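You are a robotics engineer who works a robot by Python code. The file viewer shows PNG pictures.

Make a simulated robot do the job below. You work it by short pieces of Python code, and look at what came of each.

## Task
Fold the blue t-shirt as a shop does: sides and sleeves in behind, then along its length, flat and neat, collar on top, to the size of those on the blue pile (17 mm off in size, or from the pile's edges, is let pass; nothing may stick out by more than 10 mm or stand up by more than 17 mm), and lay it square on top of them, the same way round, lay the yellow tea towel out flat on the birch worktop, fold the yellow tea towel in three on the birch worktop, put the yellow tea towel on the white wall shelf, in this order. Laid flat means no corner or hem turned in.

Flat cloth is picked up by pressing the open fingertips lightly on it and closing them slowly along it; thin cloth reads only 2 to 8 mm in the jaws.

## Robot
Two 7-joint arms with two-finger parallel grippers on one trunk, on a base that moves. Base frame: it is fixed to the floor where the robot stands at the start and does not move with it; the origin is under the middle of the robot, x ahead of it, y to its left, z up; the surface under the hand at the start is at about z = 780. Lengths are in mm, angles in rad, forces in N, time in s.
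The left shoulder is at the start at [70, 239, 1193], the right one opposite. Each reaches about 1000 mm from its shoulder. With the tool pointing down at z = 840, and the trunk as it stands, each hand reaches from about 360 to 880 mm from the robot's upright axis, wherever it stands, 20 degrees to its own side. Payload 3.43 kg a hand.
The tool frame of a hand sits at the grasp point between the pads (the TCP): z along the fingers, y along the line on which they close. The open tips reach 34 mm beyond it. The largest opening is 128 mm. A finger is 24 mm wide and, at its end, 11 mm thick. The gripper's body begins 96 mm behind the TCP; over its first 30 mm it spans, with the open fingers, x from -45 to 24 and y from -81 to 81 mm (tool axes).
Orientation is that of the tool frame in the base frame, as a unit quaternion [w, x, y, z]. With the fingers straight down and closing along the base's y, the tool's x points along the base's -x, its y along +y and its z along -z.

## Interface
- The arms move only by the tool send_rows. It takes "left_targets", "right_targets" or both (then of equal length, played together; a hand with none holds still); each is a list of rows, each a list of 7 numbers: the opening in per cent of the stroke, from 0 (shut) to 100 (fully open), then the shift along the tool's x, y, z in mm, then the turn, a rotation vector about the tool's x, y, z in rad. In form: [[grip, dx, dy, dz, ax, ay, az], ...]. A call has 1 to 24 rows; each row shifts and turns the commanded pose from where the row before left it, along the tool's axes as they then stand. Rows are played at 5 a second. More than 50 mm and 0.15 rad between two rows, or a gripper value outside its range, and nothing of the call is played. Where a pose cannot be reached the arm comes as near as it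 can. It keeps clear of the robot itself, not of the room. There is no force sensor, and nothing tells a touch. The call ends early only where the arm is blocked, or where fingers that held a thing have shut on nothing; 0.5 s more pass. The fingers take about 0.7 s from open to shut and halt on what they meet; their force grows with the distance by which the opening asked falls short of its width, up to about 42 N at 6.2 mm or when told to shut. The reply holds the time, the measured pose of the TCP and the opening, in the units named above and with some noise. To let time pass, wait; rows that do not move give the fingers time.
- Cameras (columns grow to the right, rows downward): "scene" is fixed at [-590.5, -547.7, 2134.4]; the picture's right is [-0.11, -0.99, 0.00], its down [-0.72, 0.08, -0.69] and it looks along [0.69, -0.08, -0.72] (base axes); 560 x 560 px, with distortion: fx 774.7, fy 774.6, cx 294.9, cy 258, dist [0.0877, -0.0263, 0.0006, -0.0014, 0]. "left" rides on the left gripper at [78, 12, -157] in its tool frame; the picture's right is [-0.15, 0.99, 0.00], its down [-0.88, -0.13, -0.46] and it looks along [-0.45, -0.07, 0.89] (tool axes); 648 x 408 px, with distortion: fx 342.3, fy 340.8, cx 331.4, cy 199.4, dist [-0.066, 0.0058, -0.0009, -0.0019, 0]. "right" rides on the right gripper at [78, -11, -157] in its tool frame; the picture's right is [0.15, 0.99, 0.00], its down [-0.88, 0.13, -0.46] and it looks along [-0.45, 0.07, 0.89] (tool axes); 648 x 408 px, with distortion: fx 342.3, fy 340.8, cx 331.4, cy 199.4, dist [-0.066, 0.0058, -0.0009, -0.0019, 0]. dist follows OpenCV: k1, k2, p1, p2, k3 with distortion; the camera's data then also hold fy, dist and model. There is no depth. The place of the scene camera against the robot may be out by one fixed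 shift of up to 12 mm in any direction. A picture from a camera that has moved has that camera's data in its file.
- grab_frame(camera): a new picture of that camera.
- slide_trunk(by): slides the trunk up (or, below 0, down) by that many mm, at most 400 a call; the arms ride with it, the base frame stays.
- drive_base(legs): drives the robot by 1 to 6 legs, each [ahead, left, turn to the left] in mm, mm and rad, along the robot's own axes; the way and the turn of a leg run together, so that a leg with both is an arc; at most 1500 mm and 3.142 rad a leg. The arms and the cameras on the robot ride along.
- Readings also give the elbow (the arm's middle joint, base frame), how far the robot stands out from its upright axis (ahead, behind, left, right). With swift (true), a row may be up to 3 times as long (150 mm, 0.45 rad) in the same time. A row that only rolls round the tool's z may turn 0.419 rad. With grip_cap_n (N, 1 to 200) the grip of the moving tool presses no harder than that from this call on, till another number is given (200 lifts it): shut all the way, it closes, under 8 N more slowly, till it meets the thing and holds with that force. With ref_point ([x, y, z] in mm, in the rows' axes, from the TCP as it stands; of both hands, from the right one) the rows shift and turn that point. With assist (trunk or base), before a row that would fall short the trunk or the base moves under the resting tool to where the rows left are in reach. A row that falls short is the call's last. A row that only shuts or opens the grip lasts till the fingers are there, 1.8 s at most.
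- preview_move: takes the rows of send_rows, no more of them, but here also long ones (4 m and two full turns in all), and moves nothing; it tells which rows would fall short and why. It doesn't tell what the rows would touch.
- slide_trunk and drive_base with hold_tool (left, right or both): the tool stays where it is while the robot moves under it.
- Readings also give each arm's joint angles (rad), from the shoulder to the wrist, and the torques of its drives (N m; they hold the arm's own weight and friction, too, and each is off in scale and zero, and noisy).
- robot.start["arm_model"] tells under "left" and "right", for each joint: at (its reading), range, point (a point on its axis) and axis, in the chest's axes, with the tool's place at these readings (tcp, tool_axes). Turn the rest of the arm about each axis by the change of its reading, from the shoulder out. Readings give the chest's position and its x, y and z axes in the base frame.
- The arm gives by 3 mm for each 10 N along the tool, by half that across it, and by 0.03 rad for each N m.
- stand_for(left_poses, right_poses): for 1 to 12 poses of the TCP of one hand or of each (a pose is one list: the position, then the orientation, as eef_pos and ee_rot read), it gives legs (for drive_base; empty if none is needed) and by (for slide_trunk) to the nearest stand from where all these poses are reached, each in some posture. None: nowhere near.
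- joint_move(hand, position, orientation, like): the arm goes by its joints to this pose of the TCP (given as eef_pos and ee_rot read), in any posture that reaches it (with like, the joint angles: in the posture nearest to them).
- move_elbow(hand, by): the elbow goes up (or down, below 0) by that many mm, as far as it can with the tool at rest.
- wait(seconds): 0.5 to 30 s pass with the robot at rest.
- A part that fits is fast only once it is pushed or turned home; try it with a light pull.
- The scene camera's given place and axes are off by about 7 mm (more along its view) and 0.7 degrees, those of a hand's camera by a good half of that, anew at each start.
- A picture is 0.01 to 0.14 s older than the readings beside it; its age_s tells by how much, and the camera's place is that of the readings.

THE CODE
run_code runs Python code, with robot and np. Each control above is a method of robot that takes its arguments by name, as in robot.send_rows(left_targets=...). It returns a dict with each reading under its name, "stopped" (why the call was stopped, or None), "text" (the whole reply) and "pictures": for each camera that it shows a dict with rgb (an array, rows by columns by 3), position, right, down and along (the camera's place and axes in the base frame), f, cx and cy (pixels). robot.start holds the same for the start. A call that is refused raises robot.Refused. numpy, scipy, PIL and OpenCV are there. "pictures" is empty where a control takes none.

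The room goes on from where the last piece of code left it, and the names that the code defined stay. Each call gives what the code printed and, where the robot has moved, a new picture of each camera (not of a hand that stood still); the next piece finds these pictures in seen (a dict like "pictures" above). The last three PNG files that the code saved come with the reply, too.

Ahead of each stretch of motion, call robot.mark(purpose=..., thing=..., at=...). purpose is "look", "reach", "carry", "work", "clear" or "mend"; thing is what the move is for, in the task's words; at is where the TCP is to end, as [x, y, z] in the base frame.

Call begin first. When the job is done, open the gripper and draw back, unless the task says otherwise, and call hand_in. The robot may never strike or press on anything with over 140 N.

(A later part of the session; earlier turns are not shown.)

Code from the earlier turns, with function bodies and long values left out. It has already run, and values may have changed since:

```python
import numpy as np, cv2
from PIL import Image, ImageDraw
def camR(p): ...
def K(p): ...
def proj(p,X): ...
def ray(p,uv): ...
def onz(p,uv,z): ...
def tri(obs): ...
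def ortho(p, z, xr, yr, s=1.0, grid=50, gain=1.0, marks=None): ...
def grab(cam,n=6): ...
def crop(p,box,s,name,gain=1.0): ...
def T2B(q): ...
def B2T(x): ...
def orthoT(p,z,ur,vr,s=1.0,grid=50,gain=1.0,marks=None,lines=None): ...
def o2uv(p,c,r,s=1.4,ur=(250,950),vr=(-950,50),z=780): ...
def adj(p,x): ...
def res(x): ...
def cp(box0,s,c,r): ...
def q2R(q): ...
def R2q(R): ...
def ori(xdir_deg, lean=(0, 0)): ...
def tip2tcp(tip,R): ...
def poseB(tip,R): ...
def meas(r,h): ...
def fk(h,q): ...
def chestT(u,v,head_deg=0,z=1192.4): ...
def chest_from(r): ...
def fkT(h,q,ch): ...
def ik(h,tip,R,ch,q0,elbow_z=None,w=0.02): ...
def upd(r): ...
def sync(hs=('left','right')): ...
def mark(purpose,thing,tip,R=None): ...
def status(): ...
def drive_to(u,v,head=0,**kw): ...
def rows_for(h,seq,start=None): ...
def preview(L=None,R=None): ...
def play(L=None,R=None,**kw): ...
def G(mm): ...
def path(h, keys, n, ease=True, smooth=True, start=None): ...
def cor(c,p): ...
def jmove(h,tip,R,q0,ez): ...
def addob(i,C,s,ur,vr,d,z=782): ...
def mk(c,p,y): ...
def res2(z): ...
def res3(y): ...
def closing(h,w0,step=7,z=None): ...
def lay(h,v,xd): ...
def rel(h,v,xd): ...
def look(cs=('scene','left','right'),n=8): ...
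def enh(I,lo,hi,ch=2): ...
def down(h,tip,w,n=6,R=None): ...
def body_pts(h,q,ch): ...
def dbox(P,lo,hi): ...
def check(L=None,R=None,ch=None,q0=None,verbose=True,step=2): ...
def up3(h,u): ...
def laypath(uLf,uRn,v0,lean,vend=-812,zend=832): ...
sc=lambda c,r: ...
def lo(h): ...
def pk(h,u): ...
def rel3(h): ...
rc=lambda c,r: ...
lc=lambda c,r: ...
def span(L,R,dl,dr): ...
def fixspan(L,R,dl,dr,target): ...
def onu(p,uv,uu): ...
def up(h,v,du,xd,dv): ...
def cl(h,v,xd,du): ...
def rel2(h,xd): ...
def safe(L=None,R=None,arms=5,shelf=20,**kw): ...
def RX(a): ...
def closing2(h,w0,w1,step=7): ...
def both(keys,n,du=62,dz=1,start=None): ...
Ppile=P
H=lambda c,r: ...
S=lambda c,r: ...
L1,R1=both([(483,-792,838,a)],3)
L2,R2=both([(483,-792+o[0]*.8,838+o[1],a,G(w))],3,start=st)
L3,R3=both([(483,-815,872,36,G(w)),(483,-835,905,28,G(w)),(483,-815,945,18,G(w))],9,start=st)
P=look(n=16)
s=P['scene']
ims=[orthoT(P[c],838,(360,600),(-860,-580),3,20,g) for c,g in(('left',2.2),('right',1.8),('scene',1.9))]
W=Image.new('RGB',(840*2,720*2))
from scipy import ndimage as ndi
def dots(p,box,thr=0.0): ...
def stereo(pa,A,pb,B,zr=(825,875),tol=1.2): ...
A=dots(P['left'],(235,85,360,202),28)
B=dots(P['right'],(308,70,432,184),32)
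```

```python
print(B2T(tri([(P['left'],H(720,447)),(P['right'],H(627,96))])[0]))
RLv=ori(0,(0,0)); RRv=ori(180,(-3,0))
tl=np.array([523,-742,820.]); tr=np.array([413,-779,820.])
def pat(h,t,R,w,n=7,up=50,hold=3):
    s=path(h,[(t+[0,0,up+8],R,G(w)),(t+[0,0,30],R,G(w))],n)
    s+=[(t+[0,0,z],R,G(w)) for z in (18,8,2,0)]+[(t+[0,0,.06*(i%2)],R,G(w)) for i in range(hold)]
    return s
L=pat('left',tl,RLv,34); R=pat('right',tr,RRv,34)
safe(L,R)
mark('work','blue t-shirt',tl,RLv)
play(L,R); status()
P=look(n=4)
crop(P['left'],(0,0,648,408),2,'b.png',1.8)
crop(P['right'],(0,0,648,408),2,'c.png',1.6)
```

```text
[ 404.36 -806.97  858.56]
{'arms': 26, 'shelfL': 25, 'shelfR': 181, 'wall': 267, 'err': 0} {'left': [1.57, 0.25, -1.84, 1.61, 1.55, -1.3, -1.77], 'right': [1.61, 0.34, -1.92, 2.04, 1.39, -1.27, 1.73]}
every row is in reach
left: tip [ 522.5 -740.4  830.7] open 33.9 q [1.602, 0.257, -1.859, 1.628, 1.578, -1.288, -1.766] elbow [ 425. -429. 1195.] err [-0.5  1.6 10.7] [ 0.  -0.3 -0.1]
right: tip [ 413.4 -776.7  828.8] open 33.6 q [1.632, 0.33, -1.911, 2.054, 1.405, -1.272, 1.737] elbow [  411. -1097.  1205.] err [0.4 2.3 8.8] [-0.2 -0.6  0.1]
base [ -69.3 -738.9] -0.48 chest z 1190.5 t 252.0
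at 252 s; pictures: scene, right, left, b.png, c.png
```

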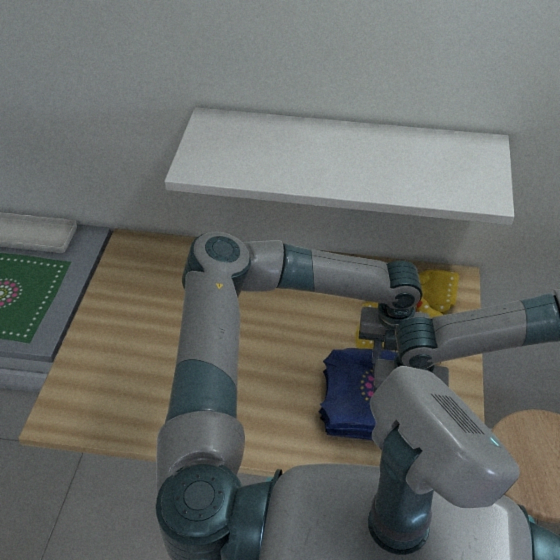

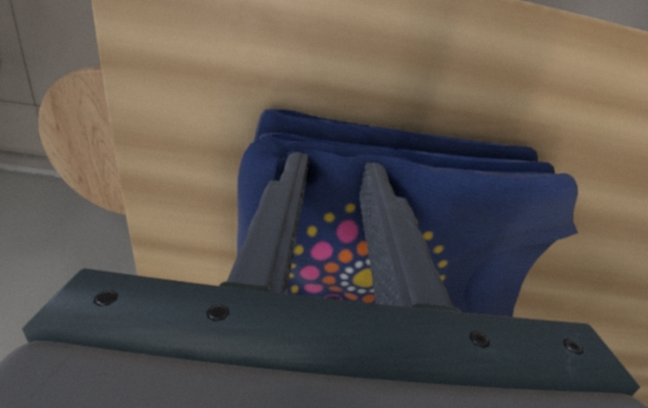

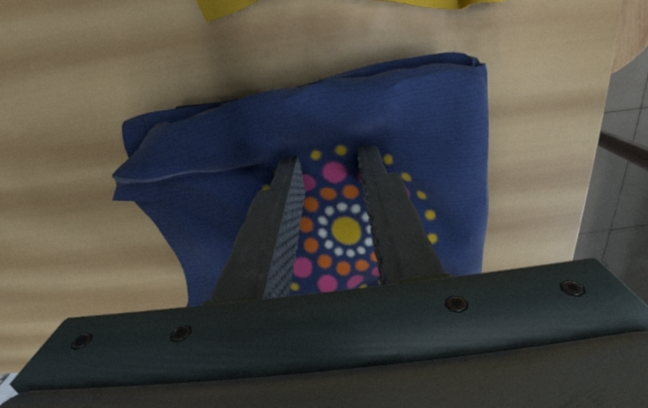

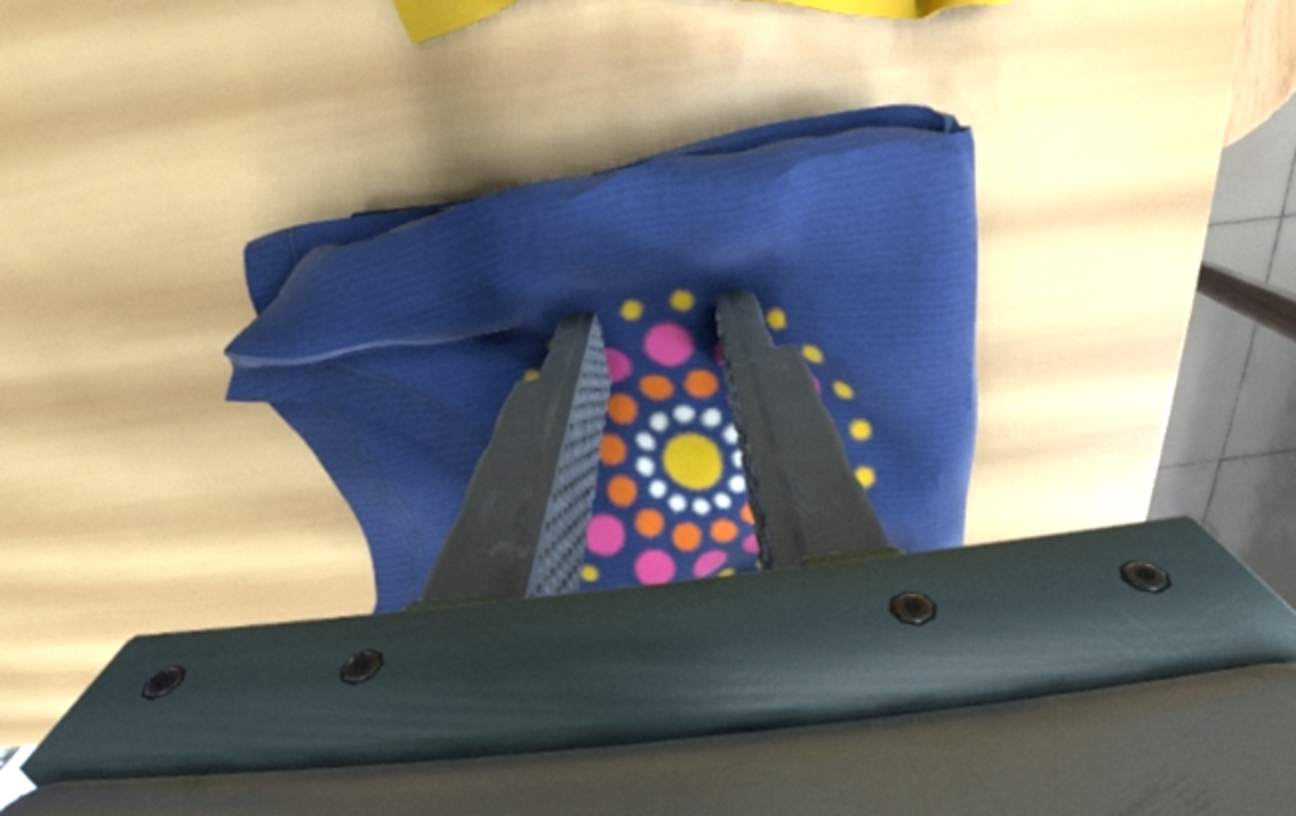

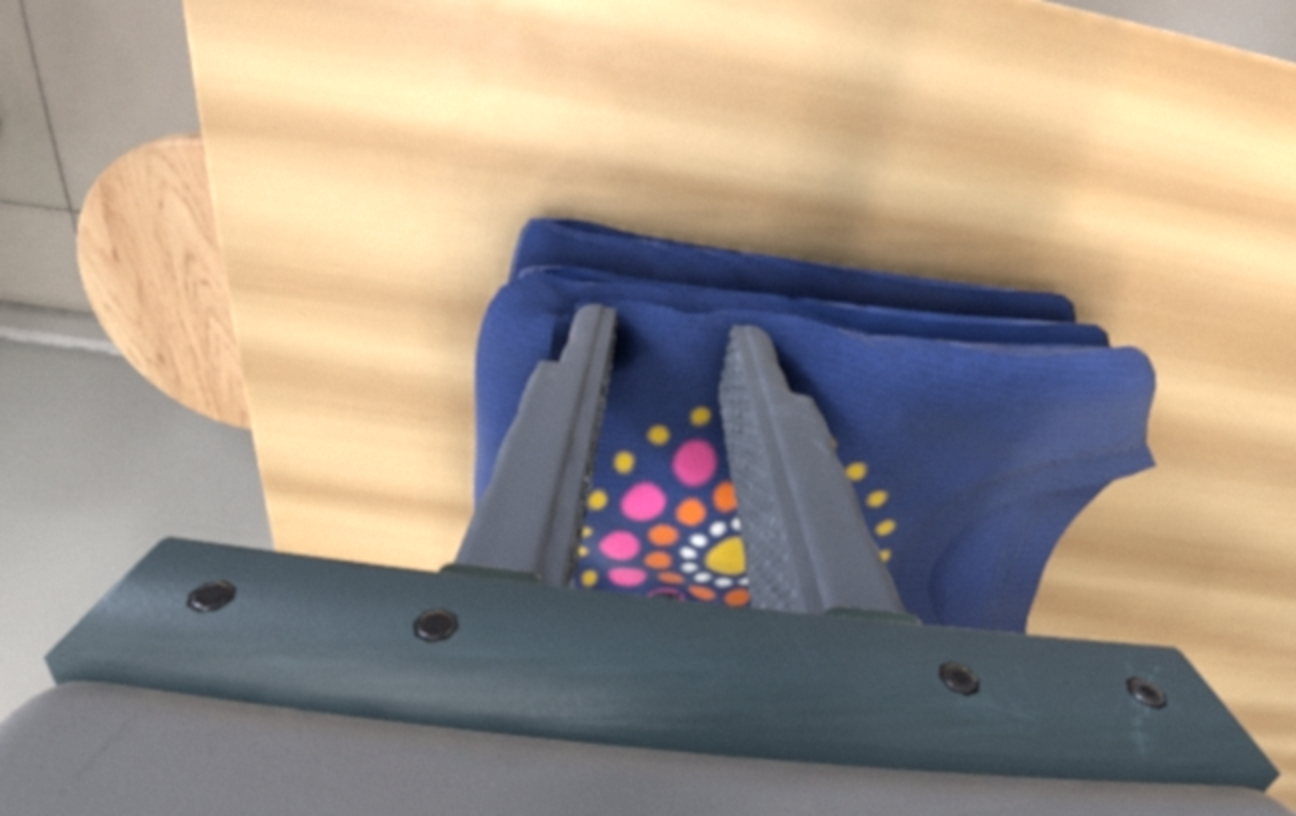

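```python
RL2=ori(12,(0,0))
L=path('left',[((523,-740,860),None,None),((535,-690,900),RL2,None),((540,-660,900),RL2,None)],7)
R=path('right',[((413,-777,860),None,None),((412,-735,900),None,None),((410,-700,900),None,None)],7)
safe(L,R,shelf=12)
mark('work','blue t-shirt',(541,-655,827),RL2)
play(L,R); status()
P=look(n=12)
ims=[orthoT(P[c],838,(360,600),(-860,-580),3,20,g) for c,g in(('left',2.0),('right',1.7),('scene',1.9))]
W=Image.new('RGB',(840*2,720*2)); W.paste(ims[0],(0,0)); W.paste(ims[1],(840,0)); W.paste(ims[2],(0,720)); W.save('a.png')
crop(P['left'],(0,0,648,408),2,'b.png',1.8)
crop(P['right'],(0,0,648,408),2,'c.png',1.6)
```

```text
{'arms': 26, 'shelfL': 33, 'shelfR': 178, 'wall': 260, 'err': 0} {'left': [1.7, 0.42, -1.83, 1.68, 1.67, -1.36, -1.69], 'right': [1.72, 0.17, -1.8, 1.94, 1.59, -1.34, 1.75]}
every row is in reach
left: tip [ 539.3 -659.1  899.7] open 33.9 q [1.71, 0.436, -1.822, 1.712, 1.667, -1.361, -1.669] elbow [ 402. -355. 1239.] err [-0.7  0.9 -0.3] [-0.1  0.1  0.2]
right: tip [ 410.5 -699.6  899.8] open 33.4 q [1.733, 0.169, -1.805, 1.963, 1.587, -1.332, 1.768] elbow [  419. -1027.  1253.] err [ 0.5  0.4 -0.2] [0.  0.  0.1]
base [ -69.3 -738.9] -0.48 chest z 1190.8 t 254.8
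at 255 s; pictures: scene, right, left, a.png, b.png, c.png
```

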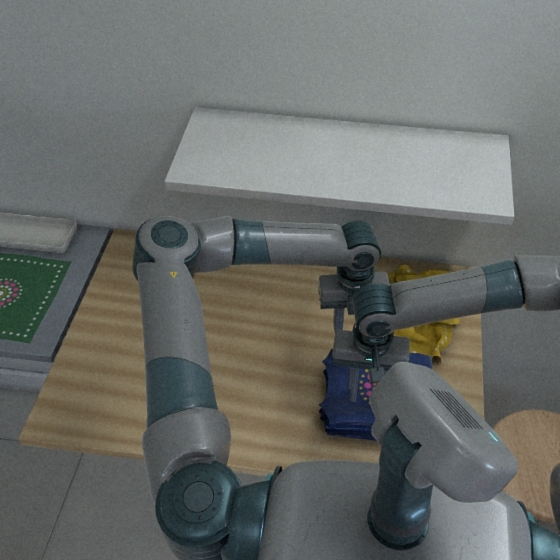

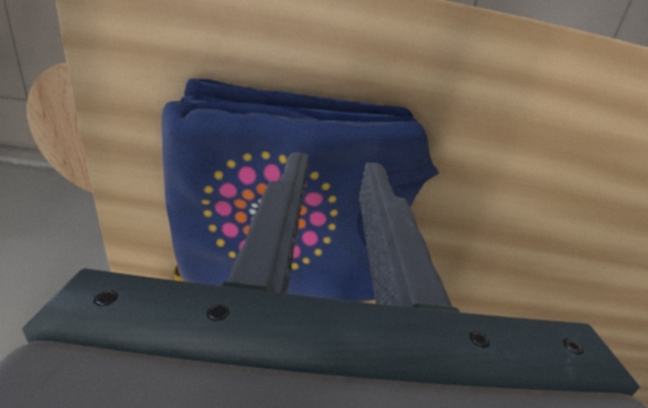

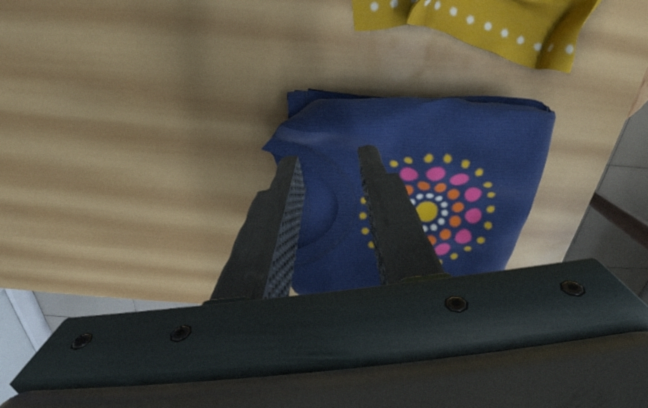

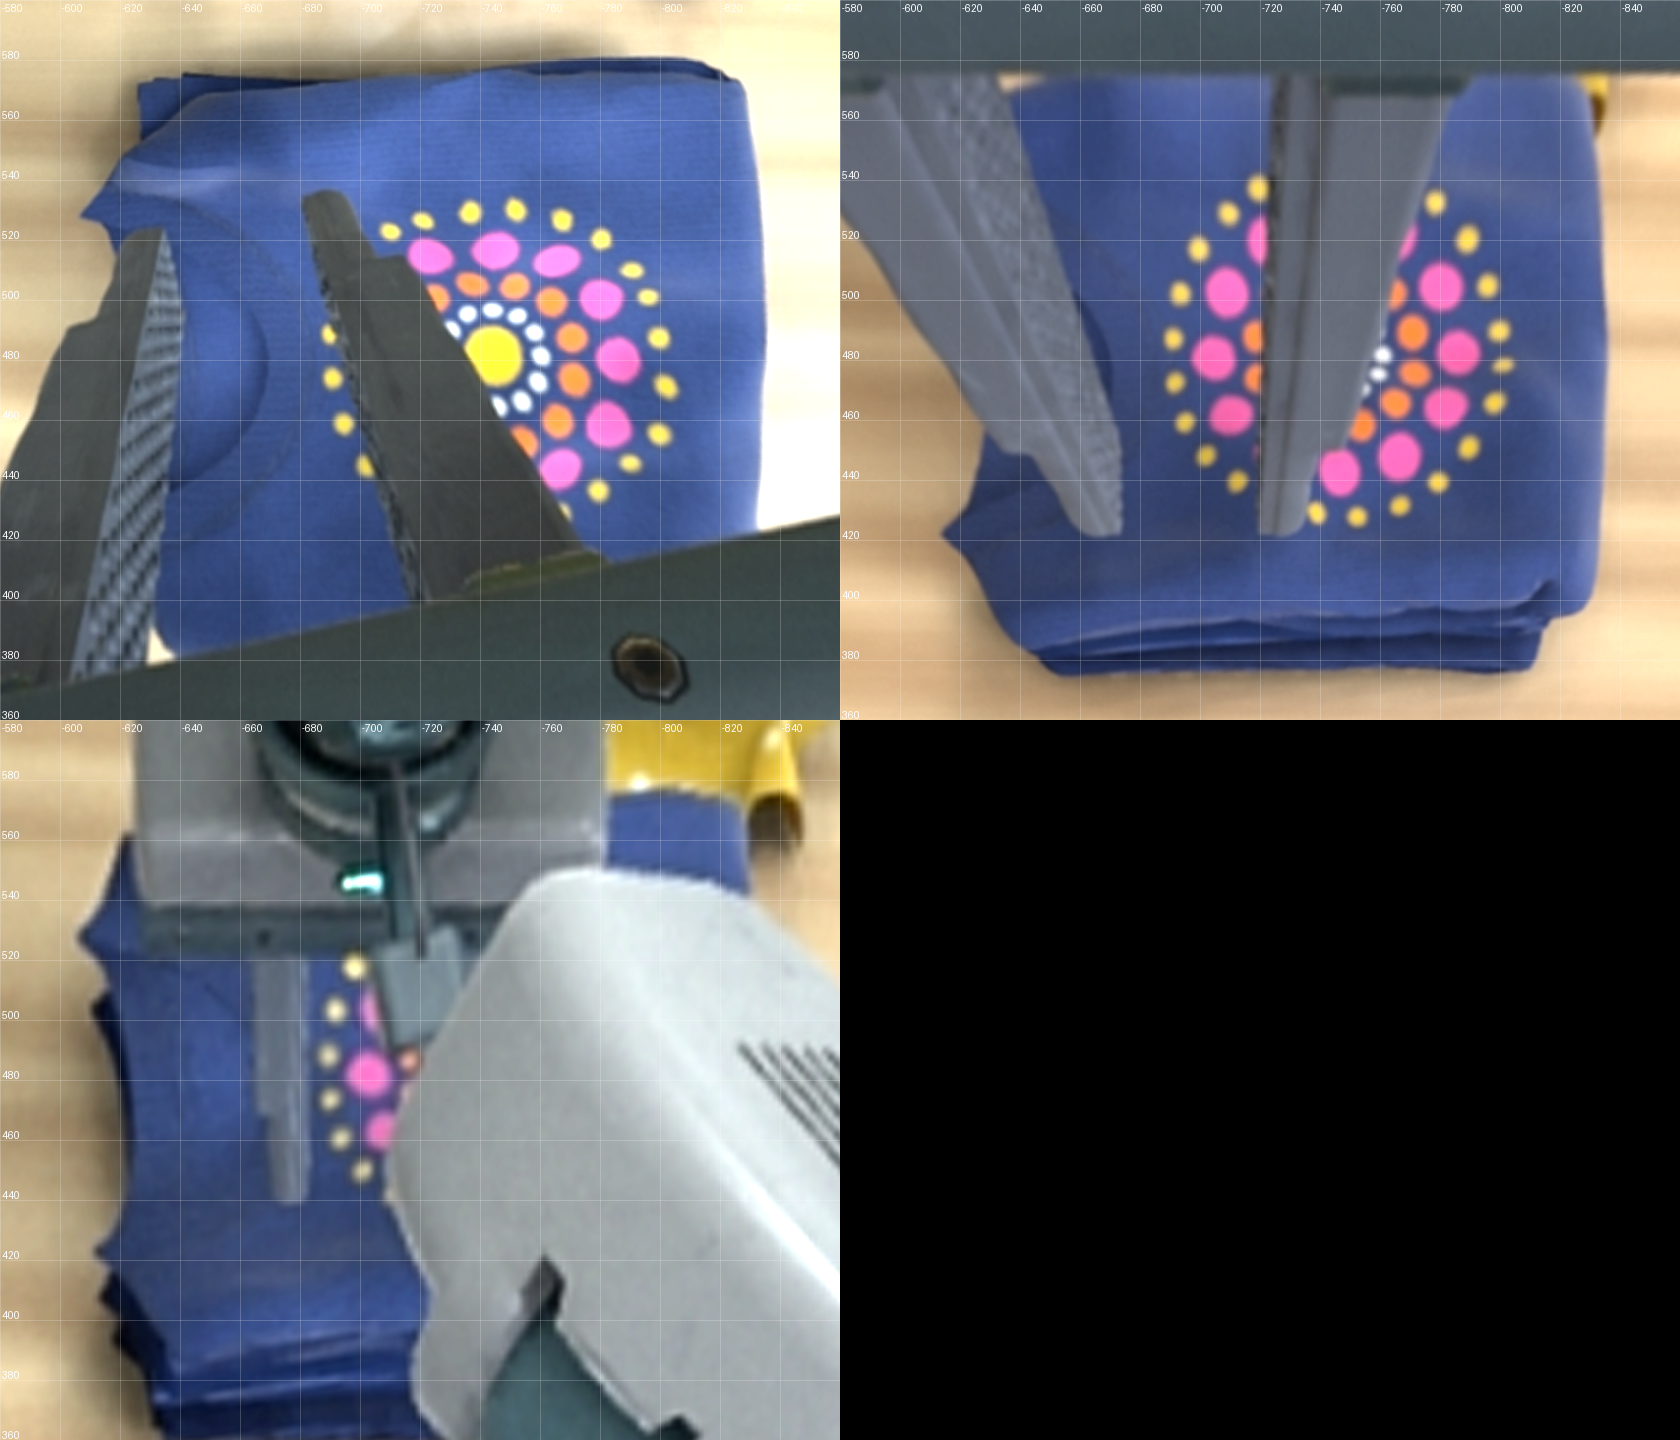

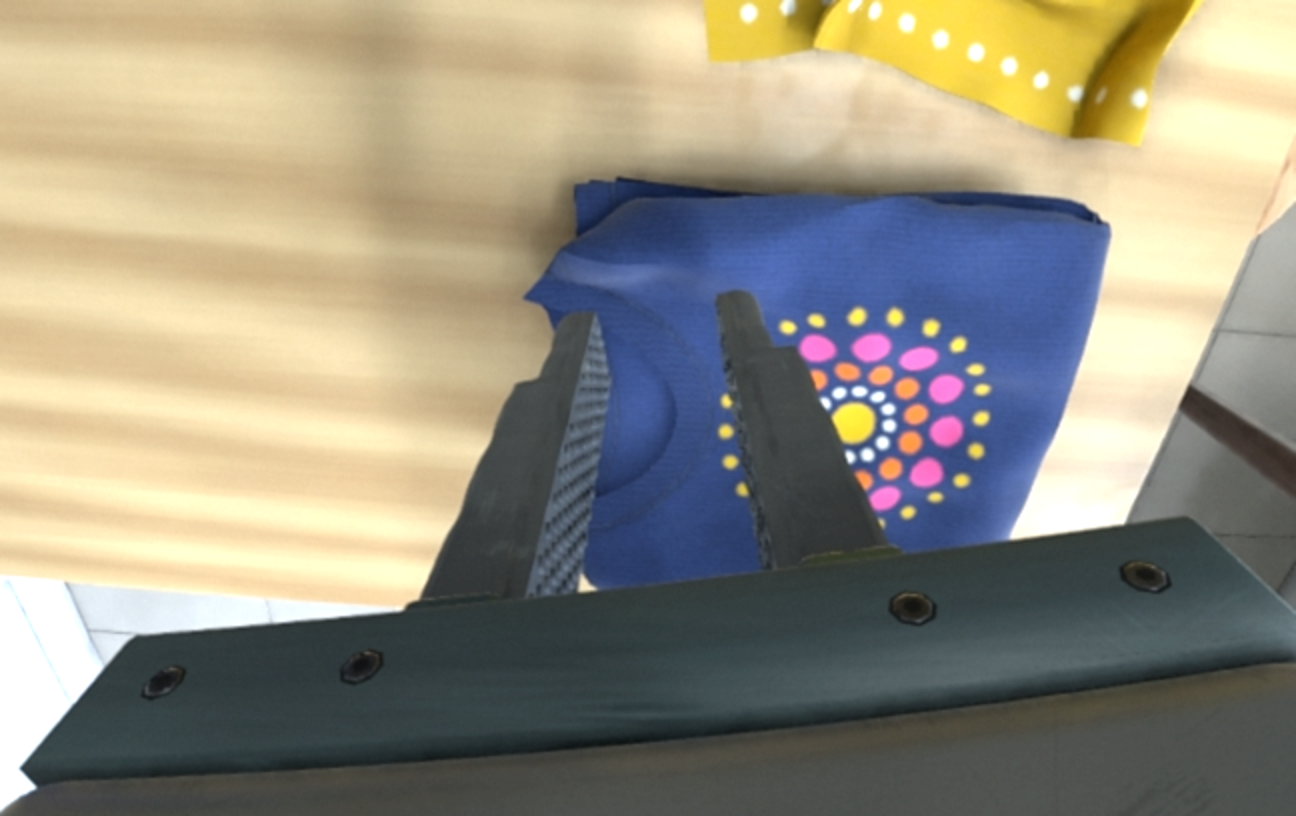

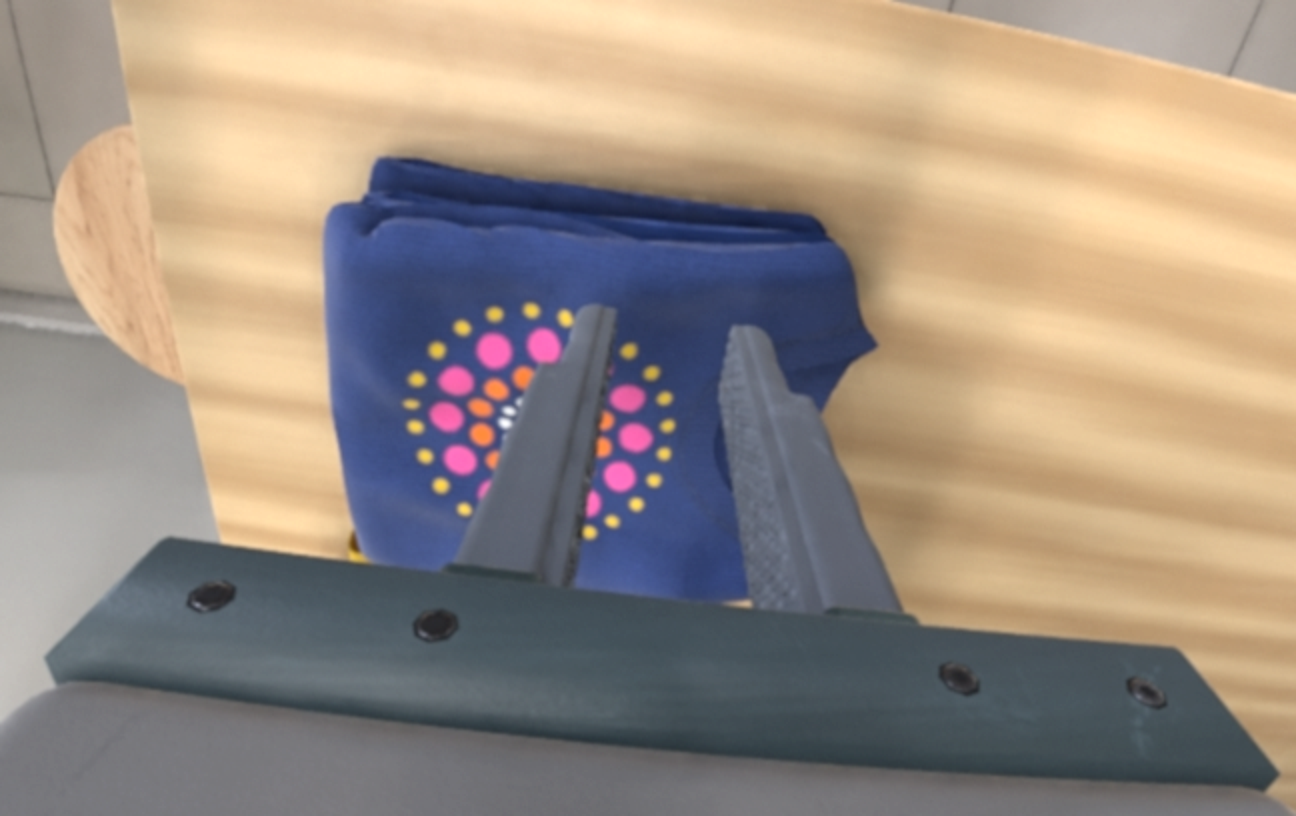

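```python
A=dots(P['left'],(355,148,500,268),30); B=dots(P['right'],(198,148,342,274),32)
print(len(A),len(B))
print([r_[0][1] if len(r_)==1 else [x[1] for x in r_] for r_ in stereo(P['left'],A,P['right'],B,zr=(832,862),tol=.7)])
for nm,uv in [('bump',(372,235)),('edge1',(420,222)),('edge2',(520,230)),('edge3',(650,245)),('near sh',(840,245)),('corner',(335,208))]:
    print(nm,[B2T(onz(P['right'],H(*uv),z)).round().tolist() for z in (835,845,855)])
```

```text
42 39
[[530, -719, 847], [525, -709, 843], [524, -776, 848], [513, -786, 846], [502, -779, 841], [502, -795, 841], [488, -690, 837], [488, -770, 839], [[495, -791, 852], [488, -799, 840]], [[481, -785, 840], [491, -776, 857]], [482, -760, 838], [473, -691, 837], [486, -761, 859], [474, -759, 840], [[475, -799, 844], [480, -794, 852]], [[466, -693, 849], [459, -695, 838]], [461, -780, 843], [456, -754, 842], [461, -795, 846], [447, -702, 841], [446, -765, 841], [449, -788, 842], [438, -778, 840]]
bump [[407.0, -814.0, 835.0], [404.0, -810.0, 845.0], [400.0, -806.0, 855.0]]
edge1 [[400.0, -796.0, 835.0], [396.0, -793.0, 845.0], [393.0, -789.0, 855.0]]
edge2 [[397.0, -758.0, 835.0], [394.0, -757.0, 845.0], [391.0, -755.0, 855.0]]
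edge3 [[396.0, -710.0, 835.0], [393.0, -710.0, 845.0], [390.0, -710.0, 855.0]]
near sh [[385.0, -639.0, 835.0], [382.0, -642.0, 845.0], [380.0, -645.0, 855.0]]
corner [[399.0, -828.0, 835.0], [396.0, -823.0, 845.0], [392.0, -819.0, 855.0]]
at 255 s; pictures: none, as the robot has not moved
```

```python
tl=np.array([543,-641,827.]); tr=np.array([402,-655,829.])
def smooth(h,t,R,w,d):
    s=path(h,[(t+[0,0,45],R,G(w)),(t+[0,0,28],R,G(w))],4)
    s+=[(t+[0,0,z],R,G(w)) for z in (16,7,3)]
    s+=[(t+[d*f,0,3],R,G(w)) for f in (.35,.7,1)]
    s+=[(t+[d,0,z],R,G(w)) for z in (0,-3,-3.06,-3,6,25)]
    return s
L=smooth('left',tl,RLv,12,6); R=smooth('right',tr,RRv,12,7)
L+=path('left',[((530,-660,905),None,G(60)),((515,-690,950),None,G(90))],5,start=L[-1])
R+=path('right',[((412,-680,905),None,G(60)),((420,-700,950),ori(180,(-10,0)),G(90))],5,start=R[-1])
safe(L,R,shelf=12)
```

```text
{'arms': 30, 'shelfL': 34, 'shelfR': 164, 'wall': 252, 'err': 0} {'left': [1.78, 0.39, -1.78, 1.75, 1.74, -1.42, -1.8], 'right': [1.83, 0.17, -1.77, 2.02, 1.56, -1.37, 1.83]}
every row is in reach
at 255 s; pictures: scene
```

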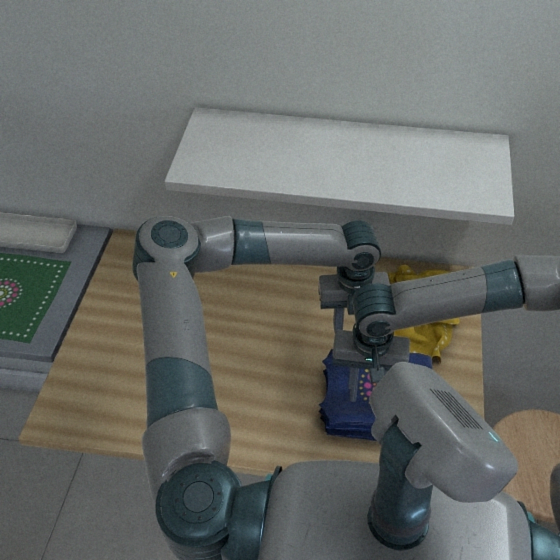

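```python
L=smooth('left',tl,RLv,12,6); R=smooth('right',tr,RRv,12,7)
Lc=path('left',[((535,-665,905),None,G(60)),((512,-720,950),ori(0,(4,0)),G(120))],5,start=L[-1])
Rc=path('right',[((412,-675,905),None,G(60)),((425,-720,950),ori(180,(-10,0)),G(120))],5,start=R[-1])
safe(L+Lc,R+Rc,shelf=12)
mark('work','blue t-shirt',tl+[6,0,0],RLv)
play(L[:-2],R[:-2]); status()
mark('clear','blue t-shirt',Lc[-1][0],Lc[-1][1])
play(L[-2:]+Lc,R[-2:]+Rc)
P=look(n=12)
ims=[orthoT(P[c],838,(360,600),(-860,-580),3,20,g) for c,g in(('left',2.0),('right',1.7),('scene',1.9))]
W=Image.new('RGB',(840*2,720*2)); W.paste(ims[0],(0,0)); W.paste(ims[1],(840,0)); W.paste(ims[2],(0,720)); W.save('a.png')
crop(P['left'],(0,0,648,408),2,'b.png',1.8)
crop(P['right'],(0,0,648,408),2,'c.png',1.6)
```

```text
{'arms': 31, 'shelfL': 27, 'shelfR': 164, 'wall': 252, 'err': 0} {'left': [1.76, 0.31, -1.76, 1.65, 1.8, -1.45, -1.83], 'right': [1.83, 0.22, -1.78, 2.05, 1.55, -1.36, 1.81]}
every row is in reach
left: tip [ 547.6 -640.3  828.4] open 10.9 q [1.595, 0.456, -1.862, 1.665, 1.566, -1.285, -1.929] elbow [ 402. -347. 1194.] err [-1.4  0.7  4.4] [-0.3 -0.  -0.2]
right: tip [ 408.5 -653.7  829.6] open 12.5 q [1.618, 0.044, -1.88, 1.84, 1.475, -1.274, 1.799] elbow [ 426. -975. 1204.] err [-0.5  1.3  3.6] [-0.  -0.2  0.1]
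base [ -69.3 -738.9] -0.48 chest z 1193.0 t 257.7
at 260 s; pictures: scene, right, left, a.png, b.png, c.png
```

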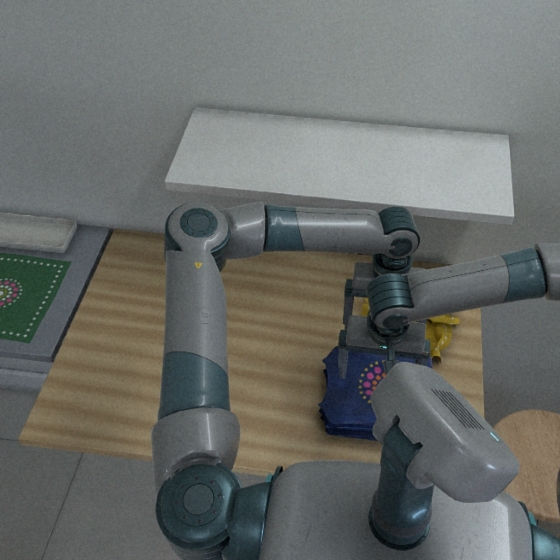

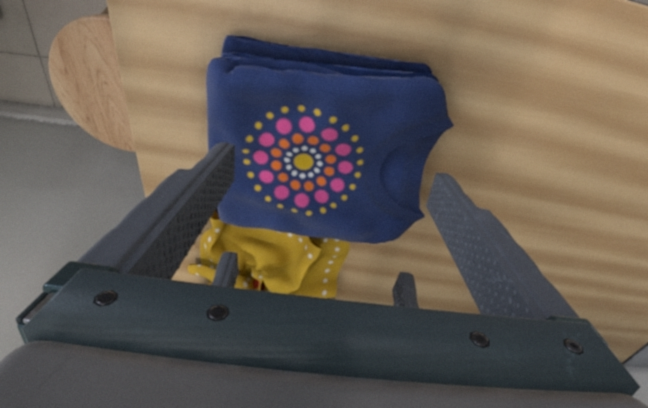

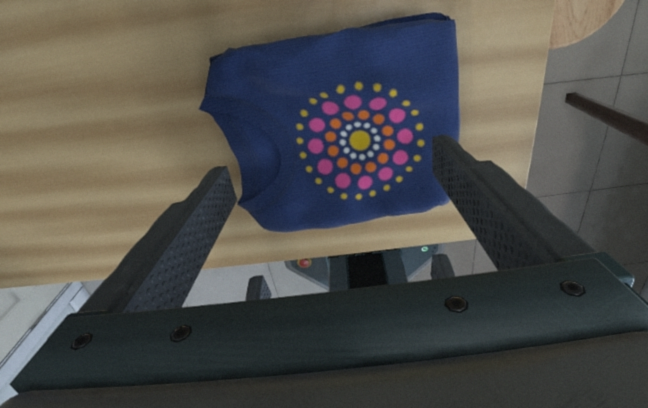

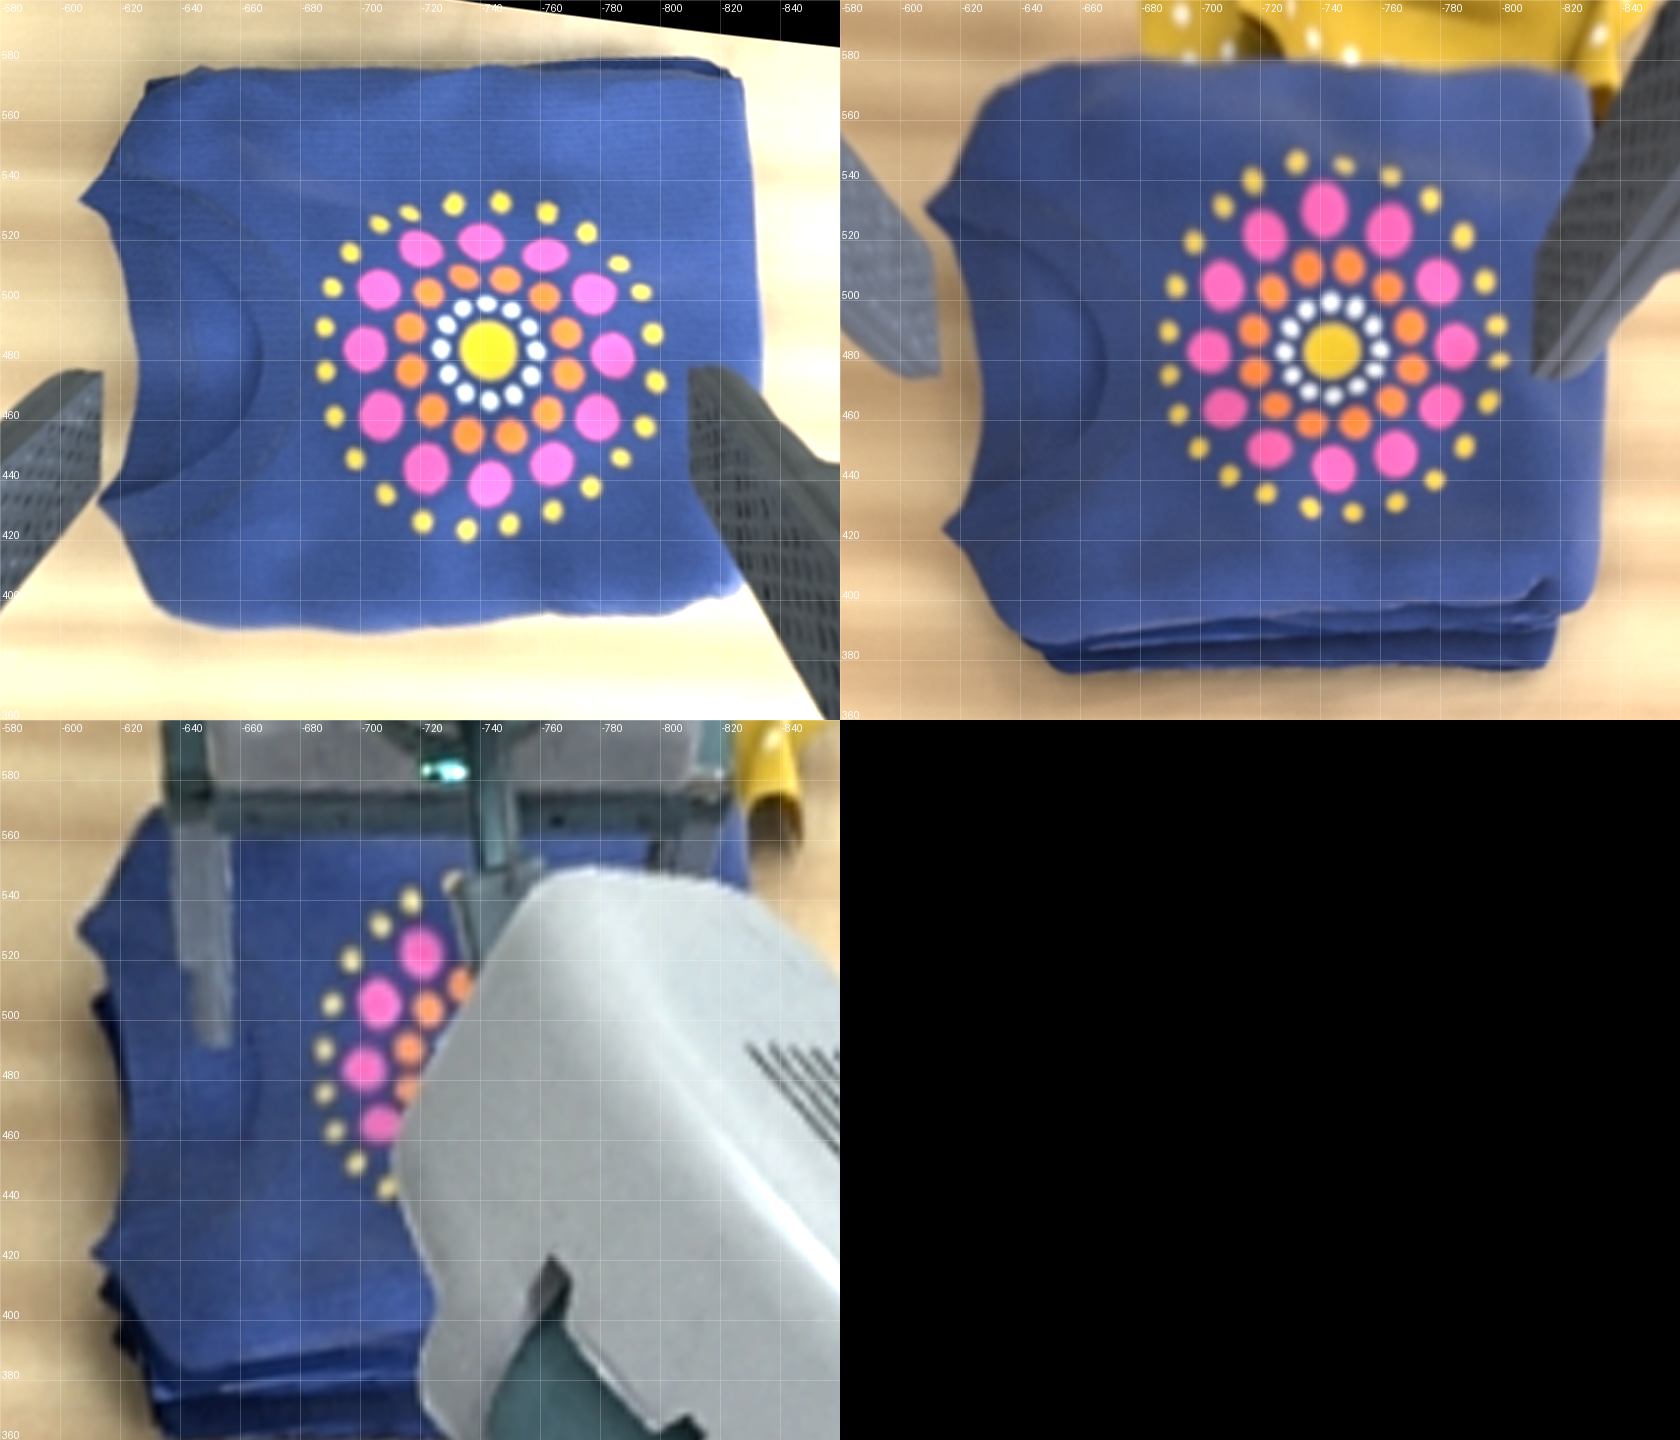

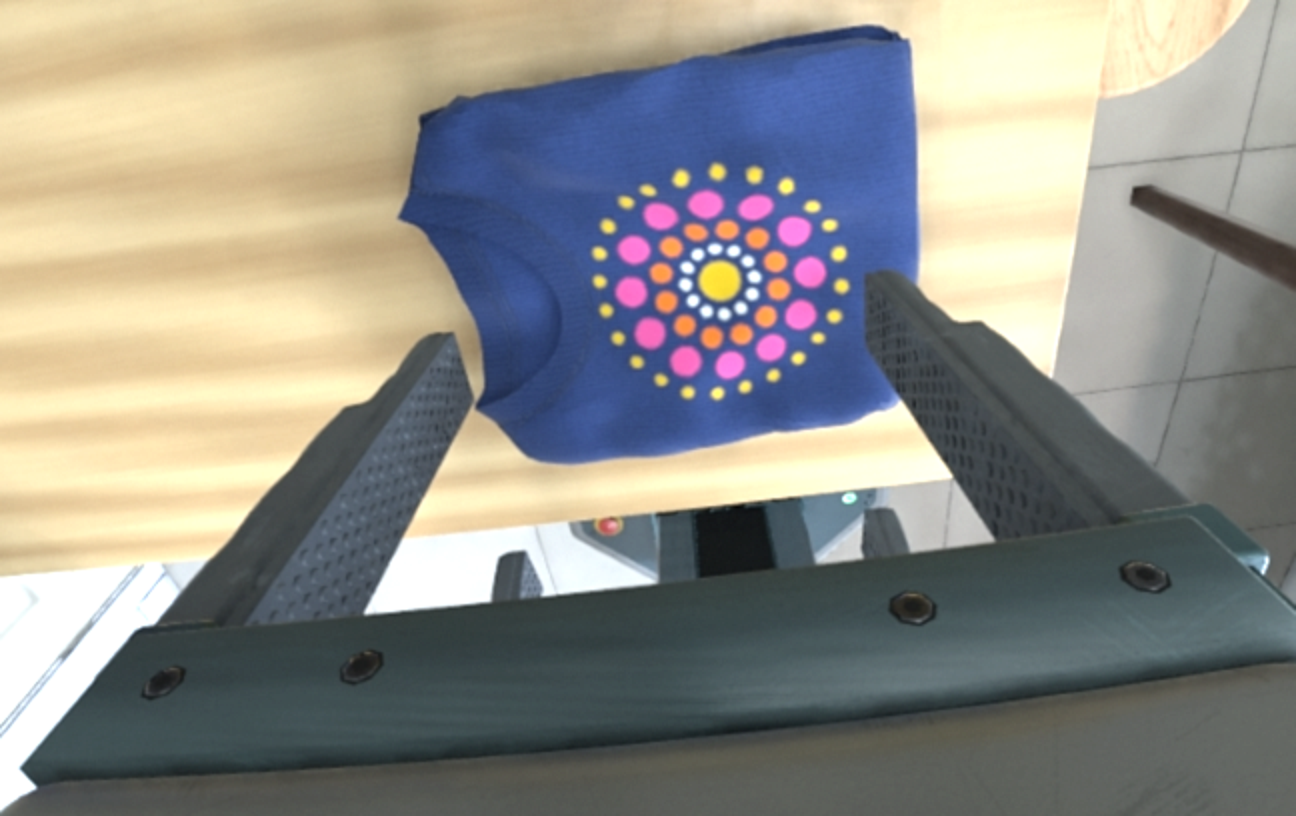

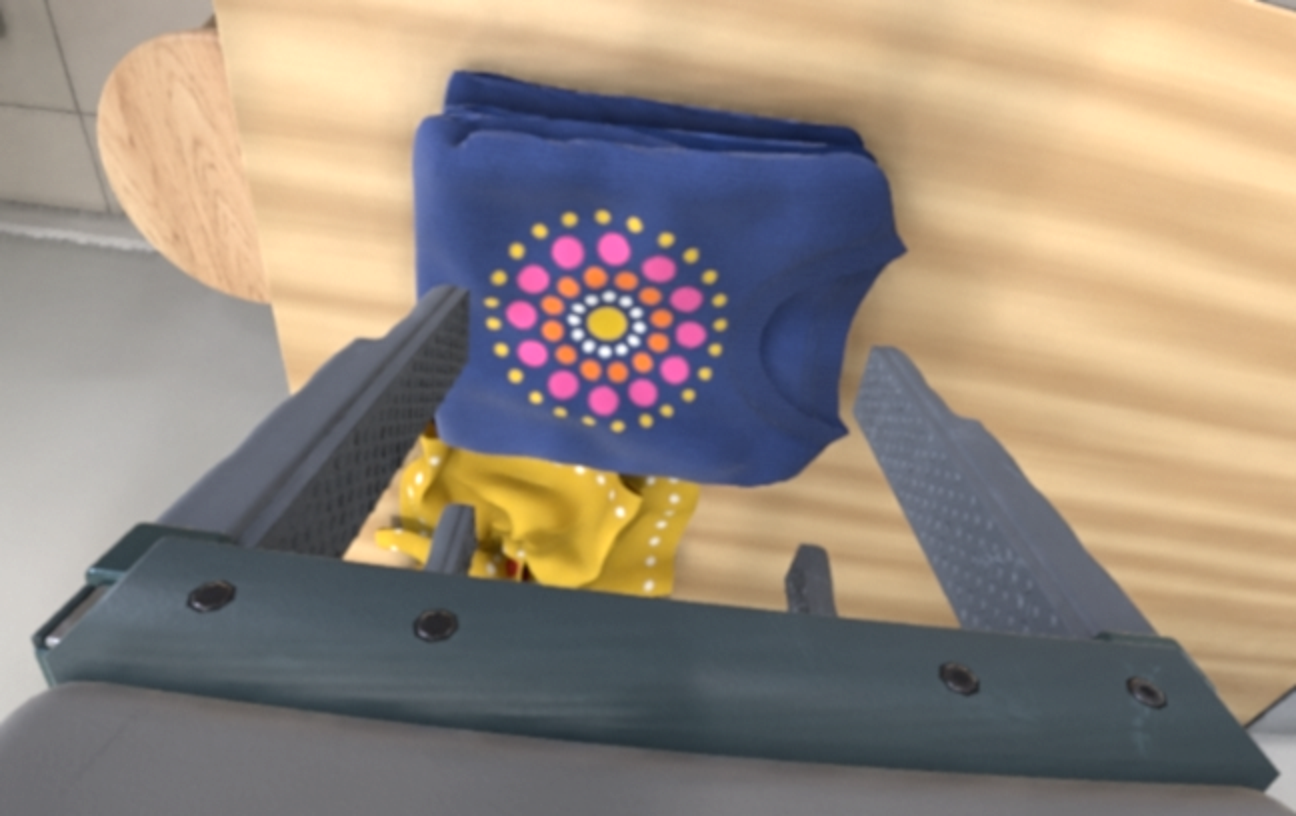

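```python
A=dots(P['left'],(290,75,430,205),30); B=dots(P['right'],(238,100,370,220),32)
print(len(A),len(B))
rs=[r_[0][1] for r_ in stereo(P['left'],A,P['right'],B,zr=(832,858),tol=.7) if len(r_)==1]
print(rs); print(np.percentile([x[2] for x in rs],[0,50,100]))
for nm,o in [('far tip',[(P['left'],H(398,217)),(P['right'],H(848,432))]),('near tip',[(P['left'],H(475,408)),(P['right'],H(906,250))])]:
    X,e=tri(o); print(nm,B2T(X).round(1),e)
Pshirt=P
p0=cor('scene',dict(robot.start['pictures']['scene']))
orthoT(Ppile['scene'],785,(560,920),(-940,-600),3,50,1.5).save('a.png')
crop(Ppile['right'],(90,130,290,300),6,'b.png',1.6)
orthoT(p0,785,(560,920),(-940,-600),3,50,1.5).save('c.png')
```

```text
60 61
[[535, -747, 850], [532, -762, 850], [535, -732, 851], [525, -775, 849], [532, -718, 848], [522, -741, 848], [527, -708, 844], [515, -785, 847], [517, -698, 841], [504, -794, 841], [508, -749, 842], [502, -762, 841], [504, -707, 839], [490, -798, 841], [504, -691, 838], [497, -751, 839], [497, -735, 837], [490, -769, 840], [491, -757, 838], [483, -784, 841], [491, -717, 837], [486, -757, 846], [491, -689, 837], [483, -702, 837], [482, -768, 853], [483, -728, 837], [463, -779, 842], [470, -752, 841], [464, -763, 842], [469, -736, 838], [462, -794, 846], [467, -744, 840], [464, -725, 840], [463, -708, 840], [457, -737, 842], [462, -692, 839], [449, -787, 842], [447, -723, 844], [439, -777, 840], [449, -699, 842], [431, -764, 841], [439, -710, 844], [428, -750, 842], [432, -722, 847], [428, -736, 845]]
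[837. 841. 853.]
far tip [ 533.  -606.1  835.1] [0.5, 0.5]
near tip [ 427.3 -609.5  829. ] [0.6, 0.6]
at 260 s; pictures: a.png, b.png, c.png
```

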